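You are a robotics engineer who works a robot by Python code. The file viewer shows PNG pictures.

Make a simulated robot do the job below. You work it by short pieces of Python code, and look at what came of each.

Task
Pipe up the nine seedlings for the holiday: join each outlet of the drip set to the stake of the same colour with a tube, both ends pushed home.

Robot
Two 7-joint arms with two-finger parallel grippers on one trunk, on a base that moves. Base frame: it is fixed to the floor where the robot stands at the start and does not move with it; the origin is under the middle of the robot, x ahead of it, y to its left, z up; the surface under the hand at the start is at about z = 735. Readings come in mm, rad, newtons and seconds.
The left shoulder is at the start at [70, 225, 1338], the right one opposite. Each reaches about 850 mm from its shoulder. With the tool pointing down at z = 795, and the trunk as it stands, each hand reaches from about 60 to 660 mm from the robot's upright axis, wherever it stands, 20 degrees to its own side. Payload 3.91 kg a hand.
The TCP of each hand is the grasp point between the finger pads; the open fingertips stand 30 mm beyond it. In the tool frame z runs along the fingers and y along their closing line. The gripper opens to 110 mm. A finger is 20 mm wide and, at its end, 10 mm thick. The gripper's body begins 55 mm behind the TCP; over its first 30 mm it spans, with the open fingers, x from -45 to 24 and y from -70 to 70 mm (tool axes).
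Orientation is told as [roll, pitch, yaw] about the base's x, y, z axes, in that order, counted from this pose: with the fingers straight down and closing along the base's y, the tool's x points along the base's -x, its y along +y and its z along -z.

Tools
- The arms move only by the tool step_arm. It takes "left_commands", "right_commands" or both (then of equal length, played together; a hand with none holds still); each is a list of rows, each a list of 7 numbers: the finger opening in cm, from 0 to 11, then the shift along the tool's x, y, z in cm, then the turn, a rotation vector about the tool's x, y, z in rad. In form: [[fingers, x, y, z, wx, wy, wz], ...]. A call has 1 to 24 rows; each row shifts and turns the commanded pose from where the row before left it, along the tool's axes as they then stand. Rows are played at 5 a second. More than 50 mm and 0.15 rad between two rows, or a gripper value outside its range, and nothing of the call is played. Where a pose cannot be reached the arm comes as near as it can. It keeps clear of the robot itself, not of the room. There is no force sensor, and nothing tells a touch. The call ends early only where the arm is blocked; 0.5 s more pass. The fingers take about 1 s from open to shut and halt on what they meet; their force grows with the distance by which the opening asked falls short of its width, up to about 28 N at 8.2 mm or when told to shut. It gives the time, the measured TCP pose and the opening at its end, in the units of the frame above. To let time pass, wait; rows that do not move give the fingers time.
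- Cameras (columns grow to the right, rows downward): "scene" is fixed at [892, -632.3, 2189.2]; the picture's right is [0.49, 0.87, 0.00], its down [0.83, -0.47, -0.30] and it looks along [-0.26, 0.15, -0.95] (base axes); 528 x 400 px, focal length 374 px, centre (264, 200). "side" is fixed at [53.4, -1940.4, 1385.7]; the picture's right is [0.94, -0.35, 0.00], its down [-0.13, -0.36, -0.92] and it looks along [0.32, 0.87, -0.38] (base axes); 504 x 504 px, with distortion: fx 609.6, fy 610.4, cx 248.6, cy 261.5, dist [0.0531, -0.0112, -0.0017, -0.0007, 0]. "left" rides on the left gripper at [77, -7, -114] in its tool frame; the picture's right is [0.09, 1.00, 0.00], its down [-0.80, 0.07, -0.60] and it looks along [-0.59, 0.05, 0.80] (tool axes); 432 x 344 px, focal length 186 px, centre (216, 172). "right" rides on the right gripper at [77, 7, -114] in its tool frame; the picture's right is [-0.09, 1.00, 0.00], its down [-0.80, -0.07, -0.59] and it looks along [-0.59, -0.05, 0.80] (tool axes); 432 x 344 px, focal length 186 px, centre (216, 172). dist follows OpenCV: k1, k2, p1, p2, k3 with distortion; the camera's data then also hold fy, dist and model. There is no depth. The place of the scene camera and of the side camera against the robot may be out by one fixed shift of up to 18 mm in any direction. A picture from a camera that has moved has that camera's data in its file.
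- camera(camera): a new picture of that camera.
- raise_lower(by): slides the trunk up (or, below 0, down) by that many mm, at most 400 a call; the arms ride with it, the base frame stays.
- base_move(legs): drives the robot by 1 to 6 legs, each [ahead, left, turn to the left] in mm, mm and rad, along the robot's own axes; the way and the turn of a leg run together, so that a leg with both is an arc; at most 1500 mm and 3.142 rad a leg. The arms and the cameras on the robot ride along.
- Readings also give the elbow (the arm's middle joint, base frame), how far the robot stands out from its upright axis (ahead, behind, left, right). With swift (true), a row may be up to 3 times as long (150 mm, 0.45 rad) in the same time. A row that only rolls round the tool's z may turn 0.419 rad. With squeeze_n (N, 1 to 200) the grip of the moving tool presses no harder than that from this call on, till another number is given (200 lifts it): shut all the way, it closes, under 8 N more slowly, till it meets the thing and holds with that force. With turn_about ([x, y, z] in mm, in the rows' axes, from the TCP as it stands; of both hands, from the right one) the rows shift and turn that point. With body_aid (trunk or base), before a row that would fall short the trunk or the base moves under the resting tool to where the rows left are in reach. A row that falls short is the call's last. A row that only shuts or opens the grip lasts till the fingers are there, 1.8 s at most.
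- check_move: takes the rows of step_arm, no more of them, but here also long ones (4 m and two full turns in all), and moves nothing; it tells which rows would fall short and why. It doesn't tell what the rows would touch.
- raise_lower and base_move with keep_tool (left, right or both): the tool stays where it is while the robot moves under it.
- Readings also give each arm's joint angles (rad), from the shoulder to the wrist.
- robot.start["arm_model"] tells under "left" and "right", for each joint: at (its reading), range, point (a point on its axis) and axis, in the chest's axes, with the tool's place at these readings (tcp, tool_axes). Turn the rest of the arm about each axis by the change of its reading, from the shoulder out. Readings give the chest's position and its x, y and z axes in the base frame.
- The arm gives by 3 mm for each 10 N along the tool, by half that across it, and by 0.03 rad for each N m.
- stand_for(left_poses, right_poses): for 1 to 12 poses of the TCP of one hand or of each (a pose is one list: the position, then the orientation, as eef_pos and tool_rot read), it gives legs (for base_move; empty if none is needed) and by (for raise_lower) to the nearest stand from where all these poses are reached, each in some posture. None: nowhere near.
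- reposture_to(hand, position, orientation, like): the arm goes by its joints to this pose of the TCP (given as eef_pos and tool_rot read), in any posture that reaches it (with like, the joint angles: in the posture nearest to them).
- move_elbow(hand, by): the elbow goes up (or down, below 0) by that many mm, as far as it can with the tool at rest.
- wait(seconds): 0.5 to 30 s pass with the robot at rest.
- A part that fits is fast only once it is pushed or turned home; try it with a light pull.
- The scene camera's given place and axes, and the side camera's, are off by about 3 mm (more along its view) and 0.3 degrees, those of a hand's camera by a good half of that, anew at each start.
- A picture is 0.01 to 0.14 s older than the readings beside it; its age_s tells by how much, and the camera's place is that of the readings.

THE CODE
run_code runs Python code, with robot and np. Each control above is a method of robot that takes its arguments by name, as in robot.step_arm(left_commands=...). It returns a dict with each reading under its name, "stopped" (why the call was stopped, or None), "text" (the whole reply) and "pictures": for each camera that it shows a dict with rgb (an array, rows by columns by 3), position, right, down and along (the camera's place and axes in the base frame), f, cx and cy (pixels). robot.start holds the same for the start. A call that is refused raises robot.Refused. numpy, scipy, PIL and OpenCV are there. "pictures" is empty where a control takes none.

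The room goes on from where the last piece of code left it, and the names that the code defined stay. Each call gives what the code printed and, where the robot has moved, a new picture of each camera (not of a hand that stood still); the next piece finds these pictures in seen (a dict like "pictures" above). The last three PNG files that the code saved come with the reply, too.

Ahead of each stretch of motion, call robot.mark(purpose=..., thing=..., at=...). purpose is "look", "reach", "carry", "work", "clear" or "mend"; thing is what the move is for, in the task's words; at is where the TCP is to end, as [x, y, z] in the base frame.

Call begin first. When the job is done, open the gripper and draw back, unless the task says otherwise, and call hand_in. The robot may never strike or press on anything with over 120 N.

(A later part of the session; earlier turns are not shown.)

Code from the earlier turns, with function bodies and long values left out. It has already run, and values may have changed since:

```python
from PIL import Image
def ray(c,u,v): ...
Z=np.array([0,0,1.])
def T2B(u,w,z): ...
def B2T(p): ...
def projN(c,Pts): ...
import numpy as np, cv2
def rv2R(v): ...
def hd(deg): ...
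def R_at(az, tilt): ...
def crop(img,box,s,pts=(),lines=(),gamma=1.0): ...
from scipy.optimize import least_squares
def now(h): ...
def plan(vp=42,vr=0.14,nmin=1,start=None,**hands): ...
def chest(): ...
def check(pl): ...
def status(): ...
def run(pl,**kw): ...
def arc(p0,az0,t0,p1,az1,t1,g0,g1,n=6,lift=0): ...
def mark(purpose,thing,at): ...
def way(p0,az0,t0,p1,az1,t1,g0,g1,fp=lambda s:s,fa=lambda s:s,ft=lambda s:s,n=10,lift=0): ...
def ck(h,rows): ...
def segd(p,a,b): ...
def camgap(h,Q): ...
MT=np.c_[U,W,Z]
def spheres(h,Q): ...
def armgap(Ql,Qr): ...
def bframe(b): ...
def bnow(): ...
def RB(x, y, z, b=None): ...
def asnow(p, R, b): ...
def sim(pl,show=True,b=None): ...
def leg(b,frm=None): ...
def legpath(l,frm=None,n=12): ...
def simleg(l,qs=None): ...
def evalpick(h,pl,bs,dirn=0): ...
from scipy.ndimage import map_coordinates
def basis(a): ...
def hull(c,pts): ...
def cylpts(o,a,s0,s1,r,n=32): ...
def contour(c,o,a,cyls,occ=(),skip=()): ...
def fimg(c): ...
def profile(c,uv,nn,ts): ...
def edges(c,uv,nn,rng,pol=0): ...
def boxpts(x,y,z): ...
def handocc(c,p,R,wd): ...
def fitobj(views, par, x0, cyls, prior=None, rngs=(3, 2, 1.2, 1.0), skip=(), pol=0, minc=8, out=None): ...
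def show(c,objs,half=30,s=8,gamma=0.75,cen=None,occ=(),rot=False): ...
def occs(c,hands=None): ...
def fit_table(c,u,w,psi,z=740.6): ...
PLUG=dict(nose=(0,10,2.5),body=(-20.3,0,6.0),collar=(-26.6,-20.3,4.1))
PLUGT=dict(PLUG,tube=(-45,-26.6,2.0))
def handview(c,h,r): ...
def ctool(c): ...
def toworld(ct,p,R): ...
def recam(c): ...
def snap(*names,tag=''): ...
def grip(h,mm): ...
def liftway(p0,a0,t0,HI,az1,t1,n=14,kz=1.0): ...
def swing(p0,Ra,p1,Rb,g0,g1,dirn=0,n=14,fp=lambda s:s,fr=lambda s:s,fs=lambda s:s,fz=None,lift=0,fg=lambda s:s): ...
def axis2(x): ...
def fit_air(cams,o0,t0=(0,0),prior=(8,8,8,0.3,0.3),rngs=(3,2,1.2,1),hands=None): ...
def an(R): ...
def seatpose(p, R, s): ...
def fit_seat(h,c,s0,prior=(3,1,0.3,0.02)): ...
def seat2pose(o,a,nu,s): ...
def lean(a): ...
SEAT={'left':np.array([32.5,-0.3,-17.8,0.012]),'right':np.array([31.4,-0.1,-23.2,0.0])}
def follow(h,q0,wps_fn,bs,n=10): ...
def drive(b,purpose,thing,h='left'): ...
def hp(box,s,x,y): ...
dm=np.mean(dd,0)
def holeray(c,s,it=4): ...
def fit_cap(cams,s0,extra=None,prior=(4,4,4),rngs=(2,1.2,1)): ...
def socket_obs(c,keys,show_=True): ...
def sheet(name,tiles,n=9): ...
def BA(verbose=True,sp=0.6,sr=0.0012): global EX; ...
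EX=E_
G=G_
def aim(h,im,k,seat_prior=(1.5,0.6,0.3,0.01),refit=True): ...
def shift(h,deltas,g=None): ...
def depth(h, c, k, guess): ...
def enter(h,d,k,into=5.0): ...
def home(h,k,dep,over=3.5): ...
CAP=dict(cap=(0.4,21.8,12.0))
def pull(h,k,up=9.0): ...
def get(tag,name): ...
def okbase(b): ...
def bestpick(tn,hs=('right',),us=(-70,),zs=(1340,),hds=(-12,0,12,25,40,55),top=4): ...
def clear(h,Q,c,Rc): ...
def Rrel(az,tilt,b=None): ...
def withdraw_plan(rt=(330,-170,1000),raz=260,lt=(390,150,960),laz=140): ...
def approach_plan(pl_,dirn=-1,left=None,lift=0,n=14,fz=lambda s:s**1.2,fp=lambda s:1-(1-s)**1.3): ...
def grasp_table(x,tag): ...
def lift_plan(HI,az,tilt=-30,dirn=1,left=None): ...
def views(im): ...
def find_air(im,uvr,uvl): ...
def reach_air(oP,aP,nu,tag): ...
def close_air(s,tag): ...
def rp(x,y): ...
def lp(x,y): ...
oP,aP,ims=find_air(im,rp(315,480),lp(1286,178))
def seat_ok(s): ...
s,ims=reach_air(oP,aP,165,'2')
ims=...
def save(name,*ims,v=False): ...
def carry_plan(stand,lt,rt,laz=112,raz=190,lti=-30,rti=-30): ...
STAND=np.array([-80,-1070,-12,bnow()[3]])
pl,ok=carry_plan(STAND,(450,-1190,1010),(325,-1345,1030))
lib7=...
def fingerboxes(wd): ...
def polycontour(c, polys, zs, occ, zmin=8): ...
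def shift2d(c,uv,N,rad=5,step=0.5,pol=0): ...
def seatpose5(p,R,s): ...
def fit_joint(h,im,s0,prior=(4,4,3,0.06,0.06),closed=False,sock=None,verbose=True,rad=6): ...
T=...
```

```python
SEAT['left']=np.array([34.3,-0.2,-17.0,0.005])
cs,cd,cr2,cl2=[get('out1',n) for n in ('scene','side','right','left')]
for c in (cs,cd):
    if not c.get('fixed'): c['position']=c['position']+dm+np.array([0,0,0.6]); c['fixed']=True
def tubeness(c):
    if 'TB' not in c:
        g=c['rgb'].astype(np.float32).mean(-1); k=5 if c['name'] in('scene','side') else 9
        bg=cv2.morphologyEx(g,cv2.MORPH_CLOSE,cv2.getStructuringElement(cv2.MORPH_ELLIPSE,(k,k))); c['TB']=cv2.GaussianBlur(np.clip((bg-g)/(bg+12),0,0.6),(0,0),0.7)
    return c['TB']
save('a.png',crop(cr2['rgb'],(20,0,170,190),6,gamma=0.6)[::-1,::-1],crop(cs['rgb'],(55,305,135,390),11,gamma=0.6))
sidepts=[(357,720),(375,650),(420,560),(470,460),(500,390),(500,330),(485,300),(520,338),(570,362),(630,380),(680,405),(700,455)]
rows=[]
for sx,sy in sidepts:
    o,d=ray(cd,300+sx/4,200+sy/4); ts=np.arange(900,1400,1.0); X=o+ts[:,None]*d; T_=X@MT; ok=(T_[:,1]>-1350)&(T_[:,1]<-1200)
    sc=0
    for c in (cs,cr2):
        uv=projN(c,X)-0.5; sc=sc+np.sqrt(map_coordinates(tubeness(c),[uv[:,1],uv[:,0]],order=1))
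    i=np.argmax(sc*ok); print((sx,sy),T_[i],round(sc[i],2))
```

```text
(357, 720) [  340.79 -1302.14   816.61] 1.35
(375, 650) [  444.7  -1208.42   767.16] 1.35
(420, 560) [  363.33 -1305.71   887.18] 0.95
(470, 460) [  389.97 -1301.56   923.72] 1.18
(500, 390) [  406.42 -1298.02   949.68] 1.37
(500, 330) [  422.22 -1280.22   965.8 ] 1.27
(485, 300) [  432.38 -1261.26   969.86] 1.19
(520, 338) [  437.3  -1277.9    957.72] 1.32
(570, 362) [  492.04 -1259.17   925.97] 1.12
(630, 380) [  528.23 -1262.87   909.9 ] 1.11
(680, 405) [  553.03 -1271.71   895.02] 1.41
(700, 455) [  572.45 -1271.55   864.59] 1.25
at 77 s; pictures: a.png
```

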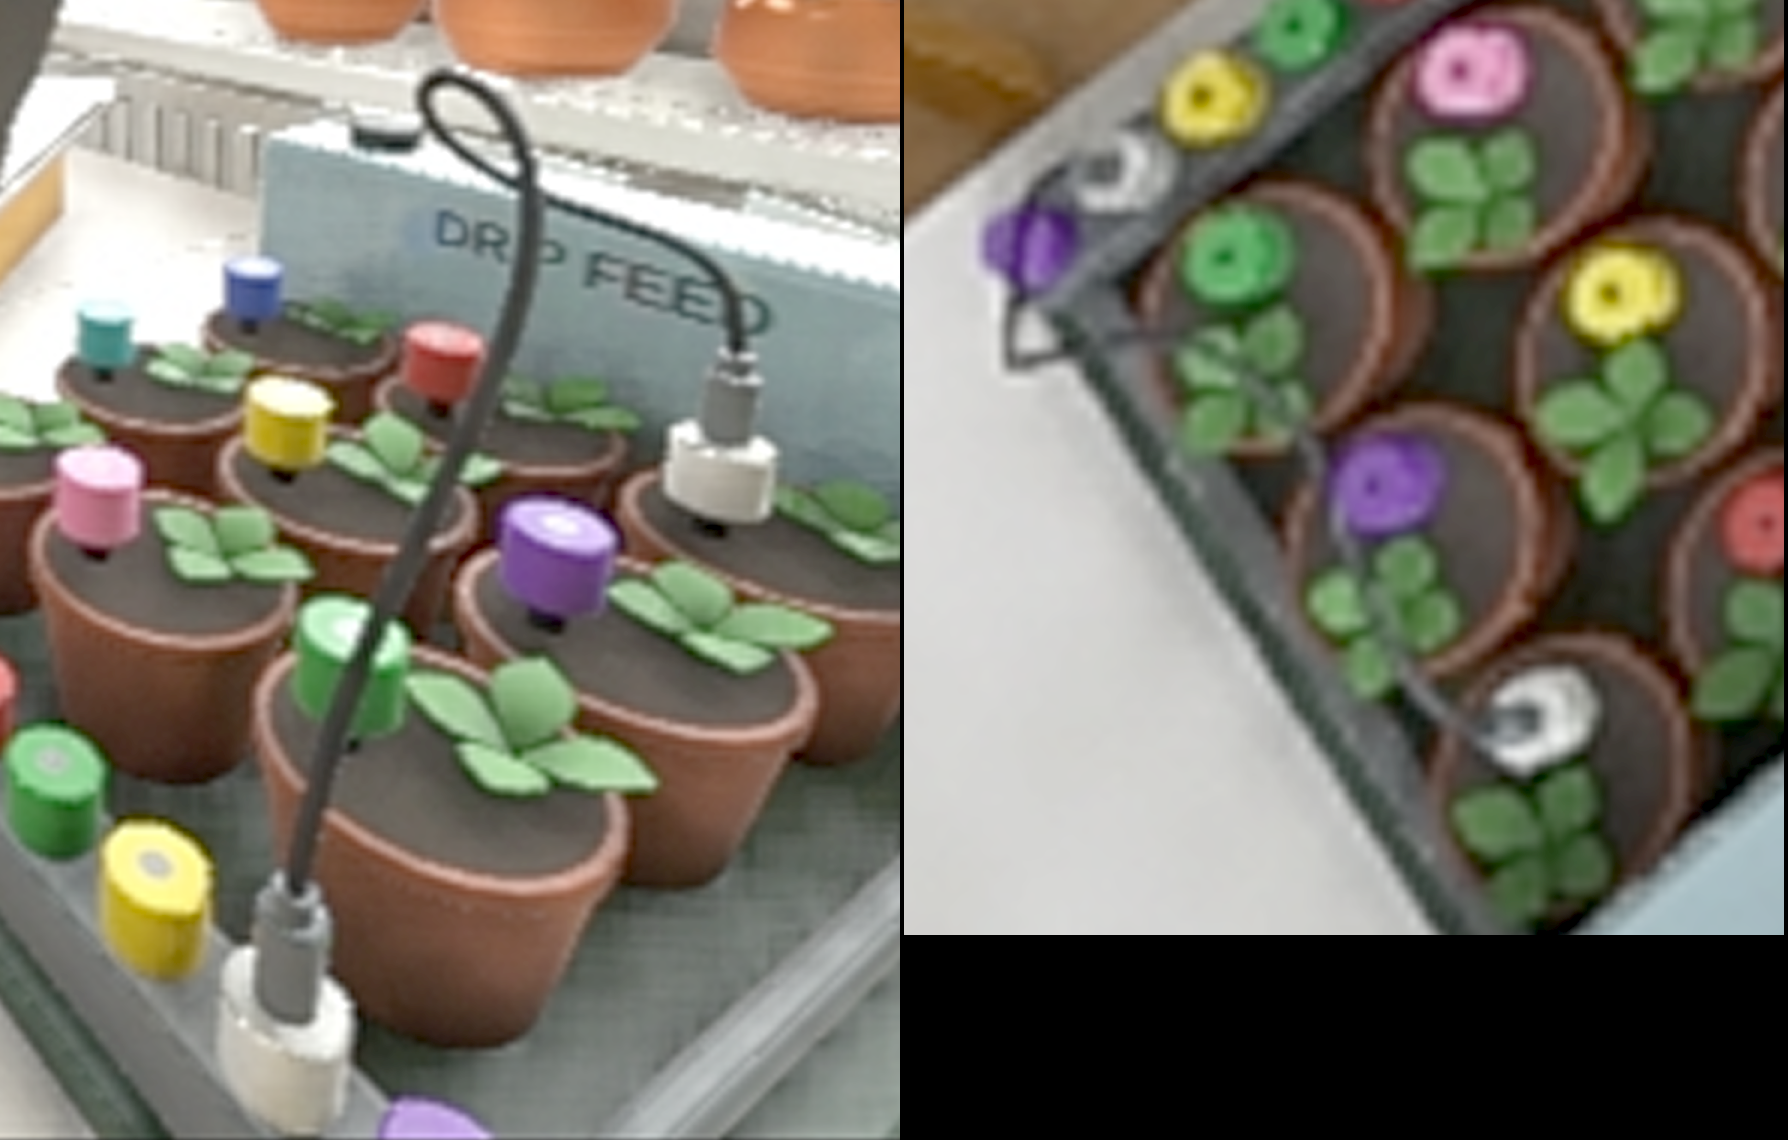

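```python
if ok:
    mark('carry','tube',pl['left'][1][-1][0]); run(pl); drive(STAND,'carry','tube')
    im=snap('right','left','side','scene',tag='stand2')
    save('a.png',crop(im['side']['rgb'],(300,150,504,450),3,gamma=0.8),crop(im['scene']['rgb'],(0,220,200,400),5,gamma=0.8))
```

```text
Traceback (most recent call last):
  File "code59", line 2, in <module>
    if ok:
       ^^
ValueError: The truth value of an array with more than one element is ambiguous. Use a.any() or a.all()
at 77 s; pictures: none, as the robot has not moved
```

```python
def do_carry(stand,lt,rt,tag,**kw):
    pl,good_=carry_plan(stand,lt,rt,**kw)
    if not good_: return None
    mark('carry','tube',pl['left'][1][-1][0]); run(pl); drive(stand,'carry','tube')
    im=snap('right','left','side','scene',tag='stand'+tag)
    save('a.png',crop(im['side']['rgb'],(300,150,504,450),3,gamma=0.8),crop(im['scene']['rgb'],(0,220,200,400),5,gamma=0.8))
    return im
im=do_carry(STAND,(455,-1185,1000),(325,-1345,1025),'2')
```

```text
left 9 rows; err 0.0 margin 0.23 camgap 134 q [ 0.84  0.38 -0.88  1.49 -1.23 -0.59  1.17] near {}
right 9 rows; err 0.0 margin 0.24 camgap 161 q [ 1.35  1.16 -1.63  2.19 -0.93 -0.5   2.03] near {}
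arm gap 99
every row is in reach
plug gap [229, 205, 189, 180, 178, 181, 190, 201, 207]
left {'tubes': 27}
right {'tubes': -2}
leg [-140.35 -487.53   -0.89] u range -80.0 -14.0 end [  -80.  -1070.    -12.   1337.4]
left off [-0.18  1.13  2.4 ] rot 0.005
right off [-1.9  -0.67 -2.3 ] rot 0.003
None
left [  460.   -1192.38  1002.4 ] az,tilt [112.25 -29.97] w 11.4 q [ 0.67  0.25 -0.59  1.49 -1.37 -0.8   1.06] elb [ 245.38 -848.94 1116.9 ]
right [  329.65 -1353.8   1022.2 ] az,tilt [-170.06  -29.97] w 11.6 q [ 1.11  1.17 -1.38  2.2  -0.99 -0.54  1.99] elb [   11.97 -1602.81  1280.4 ]
base [  -74.37 -1074.58] -12.1 chest [  -69.04 -1079.84  1339.1 ] t 82.8
at 83 s; pictures: scene, right, left, side, a.png
```

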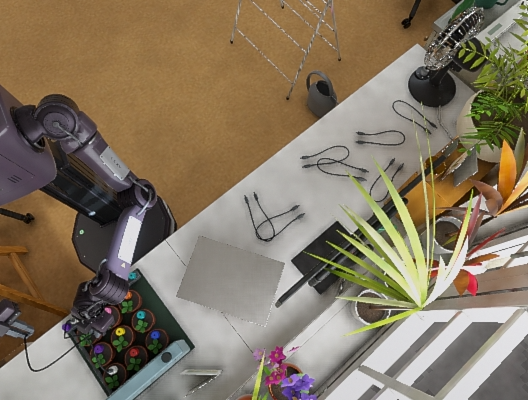

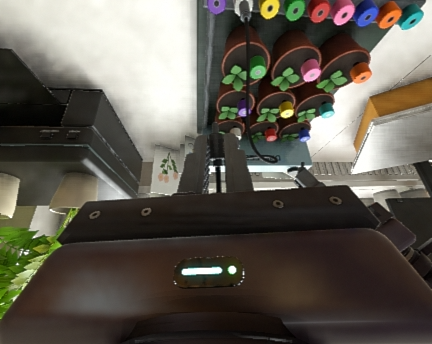

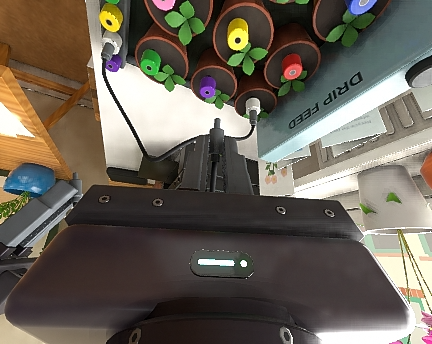

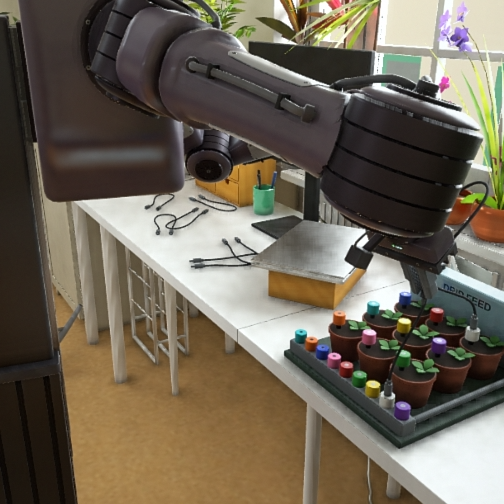

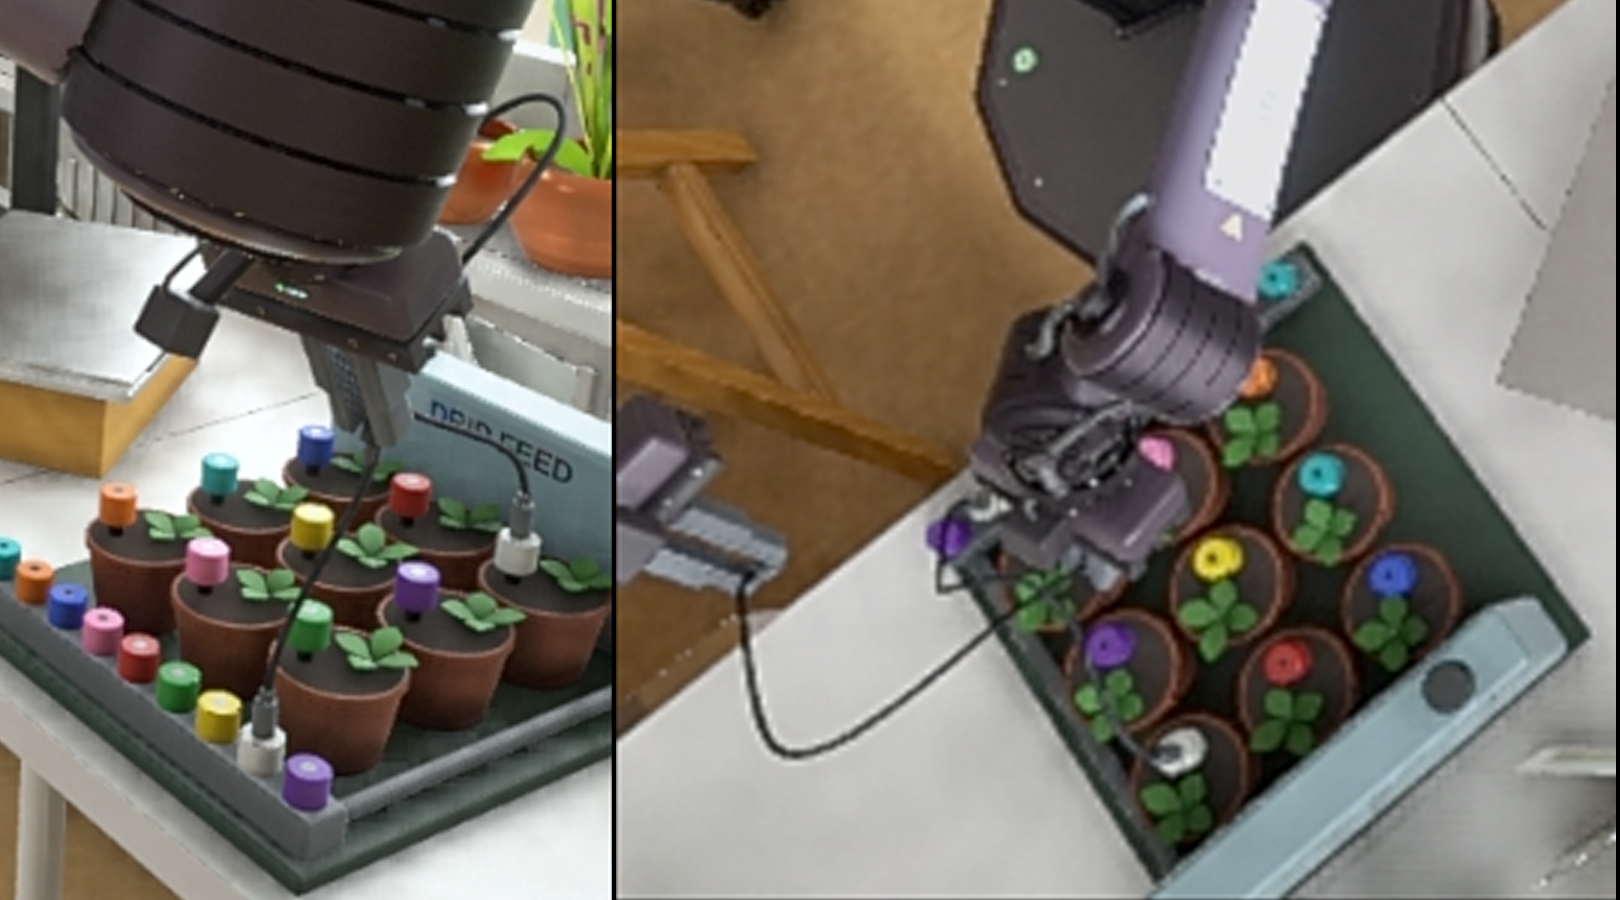

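```python
def aim2(h,im,k,prior=(1.0,0.4,0.6,0.012,0.005)):
    x,cov,tiles=fit_joint(h,im,SEAT[h],prior=prior,closed=True,sock=G[k],rad=4); c=im[h]; F=an(c['tR'])
    o,a=seatpose5(c['tp'],c['tR'],x[:5]); d=G[k]+x[8:11]-(o+a*10); v=np.zeros(11); v[2]=-1; v[3]=-10; v[8:11]=F[:,2]
    SEAT[h]=x[:4].copy()
    print('socket-G',B2T(x[8:11]),'| tip to hole: y %.2f n %.2f (sd %.2f) down %.2f'%(d@F[:,1],(d*[1,1,0])@F[:,2],np.sqrt(v@cov@v),-d[2]),'axis lean',np.degrees(lean(a)))
    return d,tiles
def stake_plan(k,nu,rt,raz=188,side=55,up=14):
    ph,Rh=seat2pose(G[k]+Z*17.5,-Z,nu,SEAT['left']); pv=ph+hd(nu)*side+Z*up
    pl=plan(left=swing(*now('left'),pv,Rh,0,0,n=8,fp=lambda s:s**1.3)+[(ph+hd(nu)*10+Z*4,Rh,0),(ph,Rh,0)],right=swing(*now('right'),T2B(*rt),R_at(raz,-42),0,0,n=6),vp=26); sim(pl); r=check(pl)
    print('plug gap',[int(np.linalg.norm(a[0]-b[0])) for a,b in zip(pl['left'][1],pl['right'][1])])
    return pl,ph,'every row' in r['text']
def to_stake(k,nu,rt,tag,**kw):
    pl,ph,good_=stake_plan(k,nu,rt,**kw)
    if not good_: return None,None
    mark('carry','tube',ph); run(pl); im=snap('right','left',tag='hov'+tag)
    d,tiles=aim2('left',im,k); save('a.png',*tiles); return im,d
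im,d=to_stake('s_purple',108,(330,-1375,925),'2')
```

```text
left 8 rows; err 0.0 margin 0.22 camgap 137 q [ 0.69  0.26 -1.01  1.15 -0.64 -0.3   0.65] near {'set': 72, 'tubes': -32}
right 8 rows; err 0.0 margin 0.33 camgap 153 q [ 0.66  1.21 -1.41  2.04 -0.14 -0.59  1.35] near {'tubes': -18}
arm gap 110
every row is in reach
plug gap [208, 208, 209, 210, 206, 197, 190, 187]
left off [-1.14 -0.37 -1.13] rot 0.005
right off [-0.79  1.24  2.8 ] rot 0.004
left seat [ 34.25  -0.34 -17.69] lean n,y [ 0.37 -0.08] sd [0.24 0.1  0.45] shift [ 2.01  2.59 -0.14] {'p1': (52, 0.29), 's1': (123, 0.48), 'f2': (16, 0.55), 'p2': (23, 0.52), 's2': (63, 0.4)}
socket-G [ 0.11 -1.95 -0.65] | tip to hole: y 1.02 n -1.23 (sd 0.44) down 7.07 axis lean [-0.34 -0.  ]
at 86 s; pictures: scene, right, left, side, a.png
```

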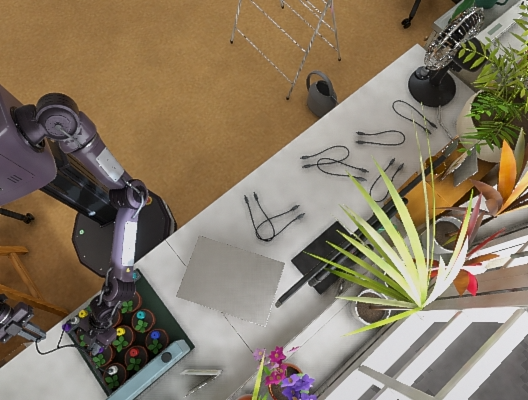

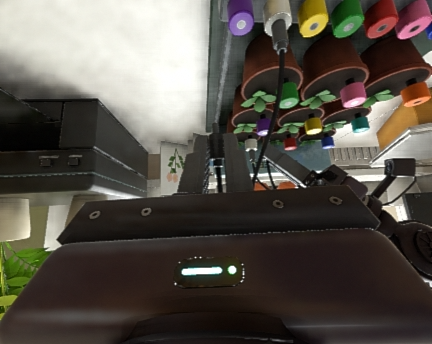

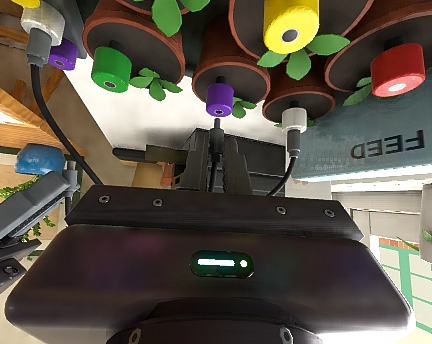

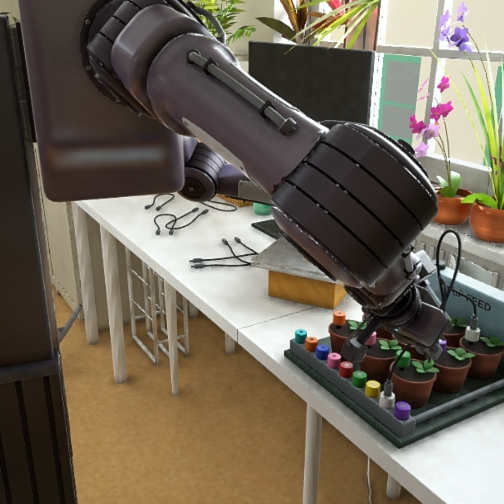

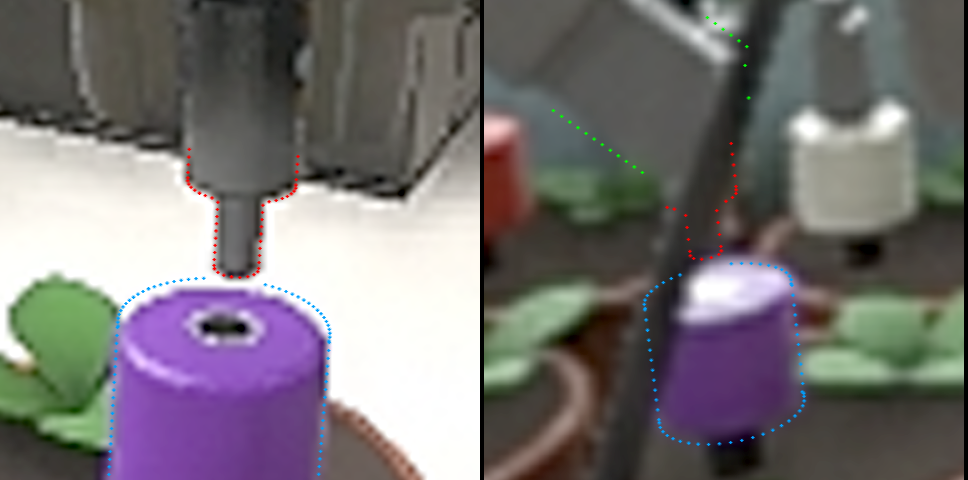

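```python
FILLED={'s_white','o_white'}
def ringfit(c,s,occ=()):
    # centre of a socket's top from its pale ring and dark hole, by a picture model with free colours
    s=np.array(s,float); v=c['position']-s; mm=np.linalg.norm(v)/c['f']
    t=np.arange(24)*np.pi/12; E=projN(c,s+9.3*np.c_[np.cos(t),np.sin(t),0*t]); x0,y0=np.floor(E.min(0)).astype(int)-2; x1,y1=np.ceil(E.max(0)).astype(int)+2
    if x0<0 or y0<0 or x1>431 or y1>343: return None
    ss=4; xs=(np.arange(x0*ss,x1*ss)+0.5)/ss; ys=(np.arange(y0*ss,y1*ss)+0.5)/ss; XX,YY=np.meshgrid(xs,ys)
    D=((XX-c['cx'])/c['f'])[...,None]*c['right']+((YY-c['cy'])/c['f'])[...,None]*c['down']+c['along']; Pw=(c['position']+D*((s[2]-c['position'][2])/D[...,2])[...,None])[...,:2]-s[:2]
    I=c['rgb'][y0:y1,x0:x1].astype(float); dn=lambda m:cv2.resize(cv2.GaussianBlur(m.astype(np.float32),(0,0),0.45*ss),(x1-x0,y1-y0),interpolation=cv2.INTER_AREA)
    free=np.ones(I.shape[:2],bool)
    for h_ in occ:
        m=np.zeros(I.shape[:2],np.uint8); cv2.fillConvexPoly(m,np.round((h_.reshape(-1,2)-[x0,y0]-0.5)*16).astype(np.int32),1,shift=4); free&=cv2.dilate(m,np.ones((3,3),np.uint8))==0
    def cost(d,ret=False):
        r=np.hypot(Pw[...,0]-d[0],Pw[...,1]-d[1]); soft=lambda R_:np.clip((R_-r)/0.3+0.5,0,1); h_=dn(soft(2.9)); g=dn(soft(3.9)); m=(dn(soft(10.0))>0.93)&free
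        if m.sum()<14: return 1e9
        A=np.c_[h_[m],(g-h_)[m],(1-g)[m]]; co,*_=np.linalg.lstsq(A,I[m],rcond=None); e=((A@co-I[m])**2).sum(); e0=((I[m]-I[m].mean(0))**2).sum()
        return e/e0
    from scipy.optimize import minimize
    e1=v[:2]/np.hypot(v[0],v[1]); e2=np.array([-e1[1],e1[0]]); st=[e1*a+e2*b for a in (-4,-2,0,2,4) for b in (-2,-1,0,1,2)]; d0=min(st,key=cost)
    o=minimize(cost,d0,method='Nelder-Mead',options=dict(xatol=0.03,fatol=1e-4,initial_simplex=[d0,d0+e1*0.8,d0+e2*0.5]))
    return projN(c,(s+np.r_[o.x,0])[None])[0],o.fun
def locate(c,h=None,skip=(),verbose=True):
    oc=occs(c)
    if h is not None:
        o,a=seatpose(c['tp'],c['tR'],SEAT[h]); oc=oc+[hull(c,cylpts(o,a,*PLUG[q])) for q in PLUG]
    ob=[]; tiles=[]
    for k in G:
        if k in FILLED or k in skip: continue
        v=c['position']-G[k]; uv=projN(c,G[k][None])[0]
        if not(8<uv[0]<424 and 6<uv[1]<185) or v[2]/np.linalg.norm(v)<0.2 or any(cv2.pointPolygonTest(h_,tuple(map(float,uv)),True)>-1.5 for h_ in oc): continue
        r=ringfit(c,G[k],oc)
        if r is not None and r[1]<0.45: ob.append((k,r[0],0.15+0.6*r[1]+0.1*186/np.linalg.norm(v)))
    if not ob: print('no sockets'); return np.zeros(6),np.eye(6),[]
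    X=np.array([G[o[0]] for o in ob]); uv=np.array([o[1] for o in ob]); sg=np.array([o[2] for o in ob])
    cam=lambda x:toworld(EX[c['name']],c['tp']+x[:3],rv2R(x[3:])@c['tR'])
    o=least_squares(lambda x:np.r_[((projN(cam(x),X)-uv)/sg[:,None]).ravel(),x[:3]/1.3,x[3:]/0.002],np.zeros(6),loss='soft_l1',f_scale=1.3,x_scale=[1,1,1,.002,.002,.002]); cov=np.linalg.inv(o.jac.T@o.jac)
    if verbose: print(c['name'],'pose error',B2T(o.x[:3]),o.x[3:]*1000,'sd',np.sqrt(np.diag(cov))[:3],{k[0]:tuple(np.round(r,1).tolist()) for k,r in zip(ob,projN(cam(o.x),X)-uv)})
    return o.x,cov,ob
def aim3(h,im,k):
    c=im[h]; x,cov,ob=locate(c,h); p=c['tp']+x[:3]; R=rv2R(x[3:])@c['tR']; F=an(R); o,a=seatpose(p,R,SEAT[h]); d=G[k]-(o+a*10)
    print('tip to hole: y %.2f n %.2f down %.2f'%(d@F[:,1],(d*[1,1,0])@F[:,2],-d[2]),'axis lean',np.degrees(lean(a)))
    cw=dict(c); cw.update(toworld(EX[h],p,R)); return d,show(cw,[(o,a,PLUG),(G[k],-Z,dict(r=(0,0.01,3.9)))],half=30,s=8,rot=True,cen=projN(cw,(o+a*8)[None])[0])
SEAT['left']=np.array([34.2,-0.3,-17.1,0.005])
d,t=aim3('left',im,'s_purple'); save('a.png',t)
SEATsave=dict(SEAT); FILLED=set(); SEAT={'left':np.array([32.7,-0.3,-17.8,0.012]),'right':np.array([31.4,0,-23.2,0.0])}
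aim3('left',{'left':get('hov1','left')},'s_white'); aim3('right',{'right':get('hov1r','right')},'o_white'); SEAT=SEATsave; FILLED={'s_white','o_white'}
```

```text
left pose error [ 1.06 -0.47  0.1 ] [ 1.44 -0.03 -2.11] sd [0.21 0.16 0.19] {'o_purple': (-0.1, -0.6), 's_green': (0.1, 0.2), 's_yellow': (0.2, 0.2), 's_purple': (-0.2, -0.1), 's_red': (-0.0, -0.1)}
tip to hole: y 0.60 n 0.80 down 6.54 axis lean [-0.22  0.03]
left pose error [ 0.26 -0.59 -0.69] [ 0.12 -0.34 -0.02] sd [0.23 0.26 0.26] {'s_purple': (0.0, -0.1), 's_red': (-0.1, 0.0), 's_white': (0.0, 0.0)}
tip to hole: y 0.55 n 2.08 down 7.20 axis lean [-0.2  0. ]
right pose error [-0.2   0.33 -0.32] [ 0.15  0.07 -0.29] sd [0.38 0.25 0.25] {'o_blue': (0.2, -0.2), 'o_pink': (-1.5, 0.5), 'o_red': (0.1, -0.1), 'o_green': (0.3, -0.0), 'o_yellow': (-0.0, 0.1), 'o_purple': (-0.0, -0.1)}
tip to hole: y -0.66 n 1.42 down 8.80 axis lean [-0.26  0.01]
at 86 s; pictures: a.png
```

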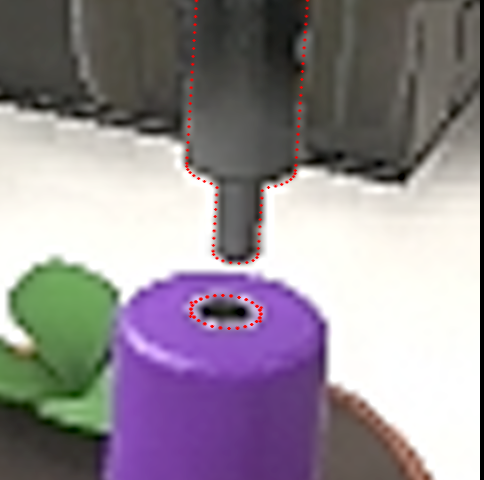

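```python
CAP=dict(cap=(0.7,21.6,11.9))
def depth(h,c,k,guess):
    # how far the nose is in: from the free sockets round about, and from the cap's own outline
    x,cov,ob=locate(c,h,skip=(k,),verbose=False); p=c['tp']+x[:3]; R=rv2R(x[3:])@c['tR']; F=an(R); o,a=seatpose(p,R,SEAT[h]); d=G[k]-(o+a*10)
    cw=dict(c); cw.update(toworld(EX[h],p,R)); cw['tp'],cw['tR']=p,R
    print('depth %.1f (sd %.1f, %d sockets) y %.1f n %.1f'%(d[2],np.sqrt(cov[2,2]),len(ob),d@F[:,1],(d*[1,1,0])@F[:,2]))
    return d[2],show(cw,[(o,a,PLUG),(G[k],-Z,CAP)],half=30,s=8,rot=True,cen=projN(cw,(o+a*0)[None])[0],occ=[])
def insert(h,k,d):
    dep,t1=enter(h,d,k); T=[t1]
    if dep<1.8: print('NOT IN'); return False,T
    dep2,t2=home(h,k,dep); T.append(t2)
    if dep2<9.0: print('NOT HOME'); return False,T
    FILLED.add(k); T.append(pull(h,k)); return True,T
okk,T=insert('left','s_purple',d); save('a.png',*T); status()
```

```text
left off [0.6  0.62 3.34] rot 0.003
depth 2.4 (sd 0.2, 4 sockets) y -0.3 n 0.3
left off [-0.48 -0.42  3.41] rot 0.010
depth 10.6 (sd 0.2, 4 sockets) y -0.3 n 0.4
left off [ 0.3  -0.56 -8.7 ] rot 0.015
left [  473.89 -1260.05   873.9 ] az,tilt [107.97 -44.98] w 11.4 q [ 0.53  0.16 -0.73  1.11 -0.69 -0.43  0.38] elb [ 210.16 -872.1  1089.4 ]
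right [  331.3  -1374.55   927.7 ] az,tilt [-171.88  -41.77] w 11.6 q [ 0.8   1.23 -1.56  2.06 -0.12 -0.6   1.39] elb [  -26.94 -1598.74  1253.4 ]
base [  -74.29 -1074.69] -12.1 chest [  -69.47 -1079.96  1338.1 ] t 89.2
at 89 s; pictures: scene, left, side, a.png
```

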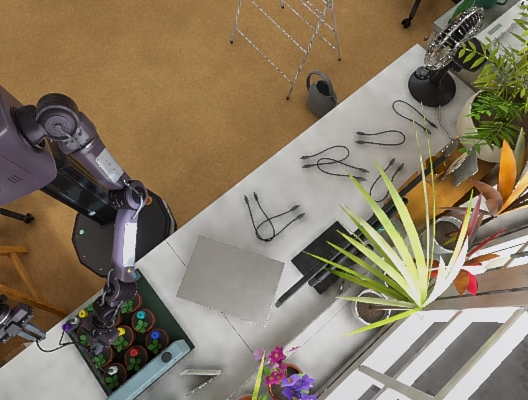

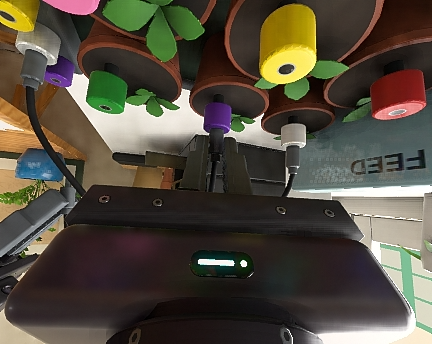

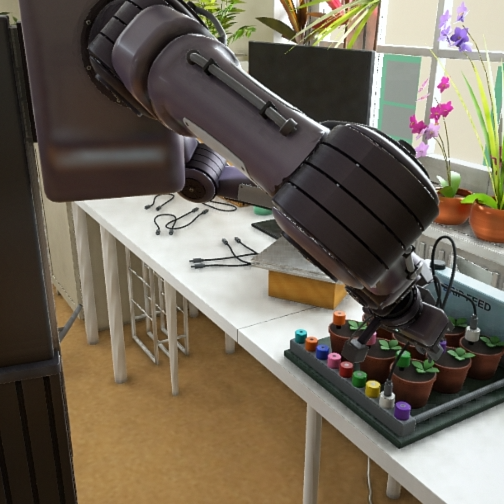

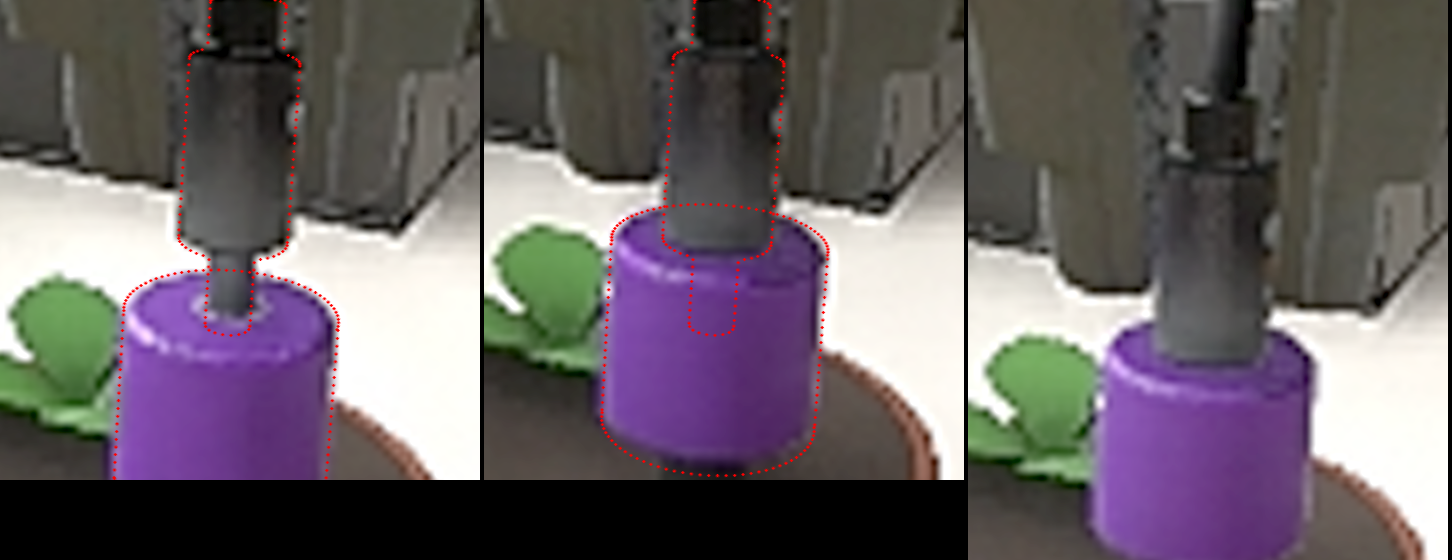

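```python
def to_outlet(k,tag,nu=190,lt=None,laz=140,via=None,open_=22):
    grip('left',open_)
    p,R=now('left'); n_=an(R)[:,2]; p1=p+n_*40+Z*14
    vL,RvL=(RB(390,150,960),Rrel(laz,-45)) if lt is None else (T2B(*lt),R_at(laz,-43))
    wl=[(p1,R,open_)]+swing(p1,R,vL,RvL,open_,42,n=6,fz=lambda s:1-(1-s)**1.6,fr=lambda s:s**1.5,fs=lambda s:s**1.5)
    ph,Rh=seat2pose(G[k]+Z*17,-Z,nu,SEAT['right']); pv=ph+Z*20+(hd(nu)*15 if via is None else T2B(*via))
    wr=swing(*now('right'),pv,Rh,0,0,n=6,fp=lambda s:1-(1-s)**1.3,fz=lambda s:s**1.2)+[(ph+Z*5,Rh,0),(ph,Rh,0)]
    pl=plan(left=wl,right=wr,vp=34); sim(pl); r=check(pl)
    if 'every row' not in r['text']: return None,None
    mark('carry','tube',ph); run(pl); im=snap('right','left',tag='hovr'+tag)
    s,i1=fit_seat('right',im['right'],SEAT['right'],prior=(1.0,0.4,0.1,0.005))
    d,t=aim3('right',im,k); save('a.png',t,i1); return im,d
im,d=to_outlet('o_purple','2')
```

```text
left width 22.4 None
left 10 rows; err 0.0 margin 0.27 camgap 145 q [ 0.    1.22 -0.74  2.24 -0.27 -0.46  0.99] near {'set': 64, 'tubes': -15}
right 10 rows; err 0.0 margin 0.46 camgap 149 q [ 0.36  1.03 -1.34  1.84  0.19 -0.49  1.03] near {'set': 23, 'tubes': -15}
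arm gap 120
every row is in reach
left off [ 1.82 -0.85  0.9 ] rot 0.006
right off [-0.25 -0.28  0.07] rot 0.007
right seat a,y,n [ 31.07   0.21 -23.1 ] lean 0.5 sd [0.19 0.14 0.1 ] (34, 0.32653783058702107)
right pose error [-0.03  0.41 -1.  ] [ 0.38  0.12 -0.6 ] sd [0.44 0.34 0.28] {'o_pink': (-0.2, 0.1), 'o_red': (0.2, -0.1), 'o_green': (0.1, 0.0), 'o_yellow': (-0.1, 0.0), 'o_purple': (0.0, -0.1)}
tip to hole: y -0.05 n -0.18 down 6.12 axis lean [ 0.16 -0.23]
at 93 s; pictures: scene, right, left, side, a.png
```

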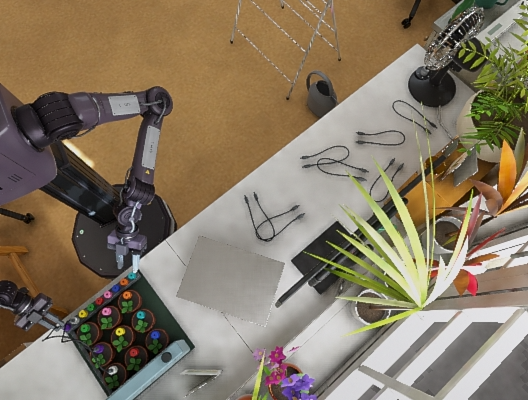

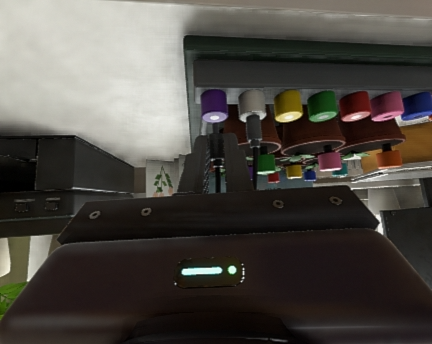

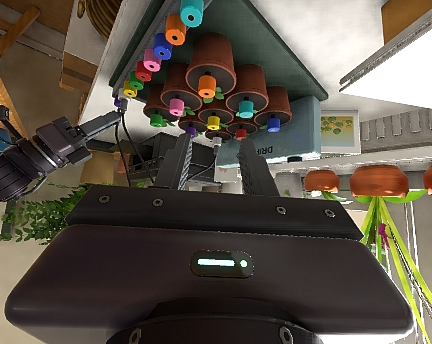

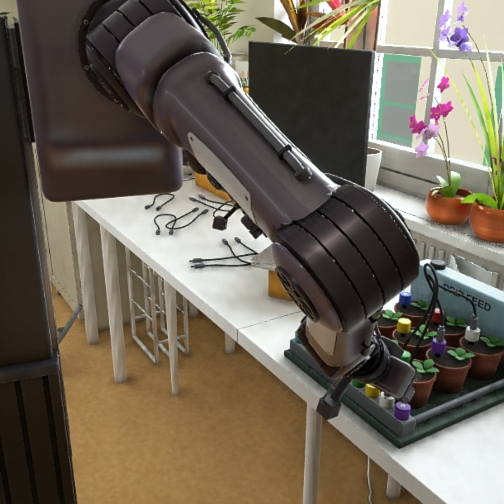

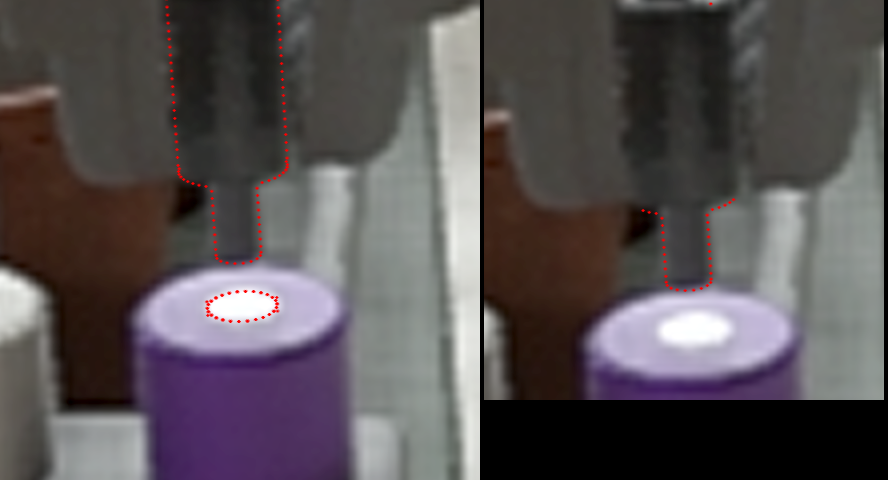

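```python
okk,T=insert('right','o_purple',d); save('a.png',*T); status()
for tn in ('T8','T4'): bestpick(tn,us=(-70,0),hds=(0,12,25,40,55,70))
```

```text
right off [0.42 0.54 0.92] rot 0.008
depth 3.3 (sd 0.4, 4 sockets) y 0.0 n 0.7
right off [-1.38  0.26  3.82] rot 0.002
depth 9.9 (sd 0.4, 4 sockets) y 0.4 n -0.3
right off [ 1.58 -0.8  -9.3 ] rot 0.020
left [  341.15 -1012.98   959.1 ] az,tilt [128.11 -44.81] w 41.5 q [-0.37  0.89 -0.23  2.24 -0.56 -0.52  0.81] elb [  41.05 -636.89 1150.2 ]
right [  312.46 -1347.26   825.  ] az,tilt [-169.59  -45.03] w 11.6 q [ 0.62  1.02 -1.7   1.79  0.29 -0.49  1.15] elb [   -7.19 -1571.79  1197.4 ]
base [  -74.27 -1074.59] -12.1 chest [  -68.43 -1078.22  1336.7 ] t 96.5
T8 0 right 1 [((0, -860, 70, 1340), 0.37), ((0, -790, 55, 1340), 0.28), ((-70, -790, 70, 1340), 0.27), ((0, -790, 70, 1340), 0.26)] [ 1.01  0.61 -2.17  0.77 -0.22  0.95 -2.64]
T8 0 right -1 [((0, -300, 40, 1340), 0.38), ((-70, -440, 55, 1340), 0.38), ((-70, -300, 40, 1340), 0.37), ((0, -440, 55, 1340), 0.37)] [ 0.67  1.1  -1.82  1.07 -0.99  0.71  2.34]
T8 1 right 1 [((0, -930, 70, 1340), 0.42), ((-70, -860, 70, 1340), 0.34), ((0, -860, 70, 1340), 0.32), ((0, -860, 55, 1340), 0.31)] [ 1.    0.54 -2.14  0.69 -0.21  0.95 -2.57]
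T8 1 right -1 [((-70, -300, 40, 1340), 0.39), ((-70, -440, 55, 1340), 0.37), ((0, -370, 40, 1340), 0.37), ((-70, -370, 40, 1340), 0.37)] [ 0.76  0.95 -2.09  0.7  -0.97  1.03  2.24]
T4 0 right -1 [((0, -20, 55, 1340), 0.33), ((-70, -160, 70, 1340), 0.33), ((0, -160, 70, 1340), 0.33), ((0, -230, 70, 1340), 0.32)] [ 0.65  1.12 -1.9   1.34 -1.13 -0.04  1.72]
T4 1 right -1 [((-70, -160, 70, 1340), 0.33), ((0, -160, 70, 1340), 0.33), ((0, -20, 55, 1340), 0.33), ((0, -230, 70, 1340), 0.32)] [ 0.75  1.07 -1.97  1.25 -1.13  0.21  1.88]
at 97 s; pictures: scene, right, side, a.png
```

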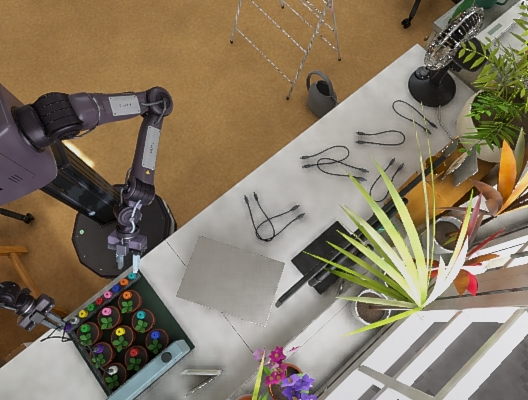

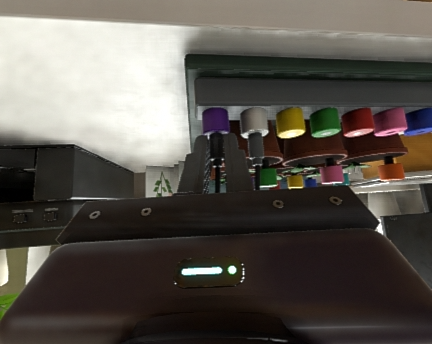

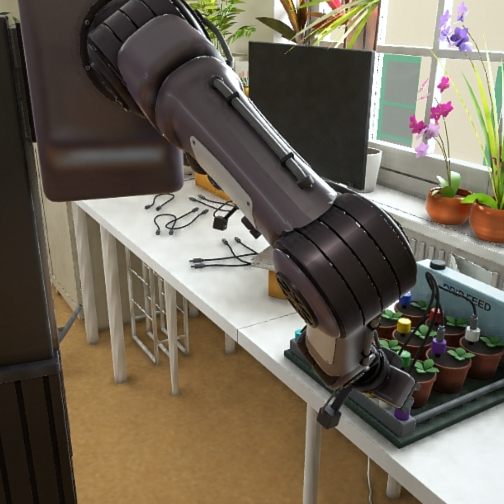

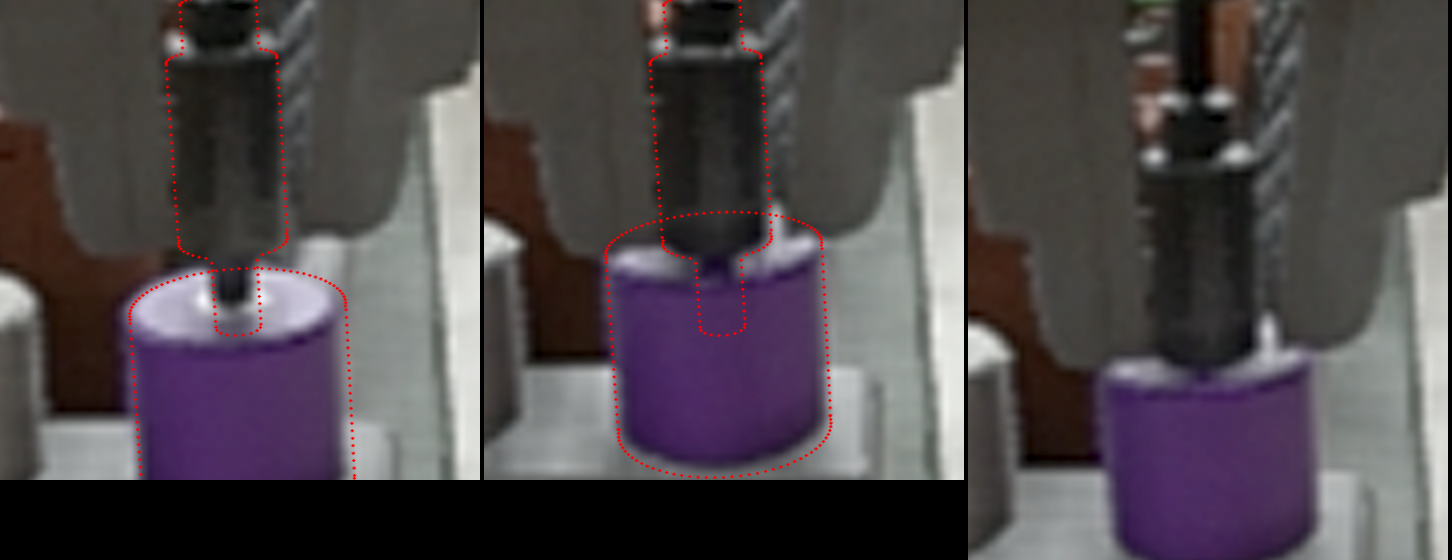

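```python
CAP=dict(cap=(0.7,20.0,11.9))
cams=[get('hi2','left'),get('airc2','left'),get('carry1','right'),get('carry1','left'),get('air1','left'),get('pre2','left')]
T=[]
for c in cams[:4]:
    uv=projN(c,T2B(510,-565,738)[None])[0]; T.append(crop(c['rgb'],(uv[0]-45,uv[1]-30,uv[0]+45,uv[1]+30),10,gamma=0.7)[::-1,::-1])
save('a.png',np.hstack(T[:2]),np.hstack(T[2:]),v=True)
from scipy.interpolate import splprep,splev
def trace(pts,cams,n=60):
    tck,u=splprep(np.array(pts,float).T,s=0,k=3); t=np.linspace(0,1,n); XY=np.array(splev(t,tck)).T; Tn=np.array(splev(t,tck,der=1)).T; Tn/=np.linalg.norm(Tn,axis=1)[:,None]; Nn=np.c_[-Tn[:,1],Tn[:,0]]
    out=[]
    for p,tt,nn in zip(XY,Tn,Nn):
        best=(-1,0,0)
        for z in np.arange(735,748,0.5):
            ds=np.arange(-7,7.1,0.5); X=(p[None,None]+ds[:,None,None]*nn+np.array([-4,-2,0,2,4])[None,:,None]*tt); X=np.concatenate([X,np.full(X.shape[:2]+(1,),z)],-1)@MT.T
            sc=0
            for c in cams:
                uv=projN(c,X)-0.5; sc=sc+map_coordinates(tubeness(c),[uv[...,1],uv[...,0]],order=1).mean(1)
            i=sc.argmax()
            if sc[i]>best[0]: best=(sc[i],ds[i],z)
        out.append((*(p+nn*best[1]),best[2]))
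    return np.array(out)
t8=trace([(400,-513),(450,-524),(490,-528),(525,-538),(551,-562),(559,-585),(540,-602),(515,-603),(487,-591),(440,-573),(390,-555)],cams[:4]+[cams[4]],34)
t9=trace([(514,-440),(502,-485),(489,-528),(483,-565),(487,-592),(503,-609),(528,-604),(545,-578),(552,-550),(553,-500),(554,-445)],cams[:4]+[cams[4]],34)
print(np.c_[t8,t9].round(1))
```

```text
[[ 399.4 -514.4  741.   512.5 -439.7  740. ]
 [ 410.1 -519.8  739.5  510.2 -450.7  740. ]
 [ 421.4 -522.3  739.   507.5 -461.5  739.5]
 [ 432.5 -524.4  738.   503.9 -472.1  740. ]
 [ 444.  -522.9  739.5  499.7 -482.5  741. ]
 [ 455.1 -524.5  738.   496.3 -493.1  741. ]
 [ 466.1 -526.9  736.5  493.3 -504.   741. ]
 [ 477.4 -527.   737.   488.6 -514.3  742.5]
 [ 489.  -526.3  739.5  487.  -525.6  740.5]
 [ 500.  -530.2  736.5  483.9 -536.6  742. ]
 [ 510.6 -534.4  735.   481.8 -547.8  743. ]
 [ 521.9 -535.9  739.   480.9 -559.2  743. ]
 [ 532.4 -540.1  743.5  482.4 -570.6  742. ]
 [ 541.2 -547.3  741.5  483.4 -581.9  742.5]
 [ 549.5 -555.8  740.   489.6 -591.7  740.5]
 [ 551.1 -569.5  735.5  496.6 -599.8  738. ]
 [ 555.6 -579.   743.   504.2 -605.2  737.5]
 [ 551.5 -585.3  744.5  513.4 -605.8  738. ]
 [ 546.1 -591.6  743.5  521.7 -599.7  740.5]
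 [ 539.8 -605.2  735.   530.6 -595.6  740. ]
 [ 527.3 -599.4  740.5  538.9 -588.5  737.5]
 [ 515.9 -605.3  737.5  547.1 -579.5  735. ]
 [ 506.2 -598.5  740.5  549.7 -568.3  736.5]
 [ 495.2 -595.6  739.   549.3 -556.7  739. ]
 [ 486.  -588.3  742.5  553.5 -546.1  736.5]
 [ 472.1 -592.   736.   553.9 -534.9  736.5]
 [ 461.9 -588.   736.   553.2 -523.6  737.5]
 [ 451.6 -583.7  736.5  552.5 -512.4  738.5]
 [ 441.5 -578.8  737.5  552.5 -501.1  737.5]
 [ 431.3 -573.8  738.5  552.1 -489.8  738. ]
 [ 420.9 -569.3  738.5  551.2 -478.5  739. ]
 [ 410.7 -564.2  739.5  550.7 -467.2  740.5]
 [ 399.9 -560.7  739.   551.3 -455.9  741. ]
 [ 389.8 -555.5  740.   553.  -444.8  740.5]]
at 97 s; pictures: a.png
```

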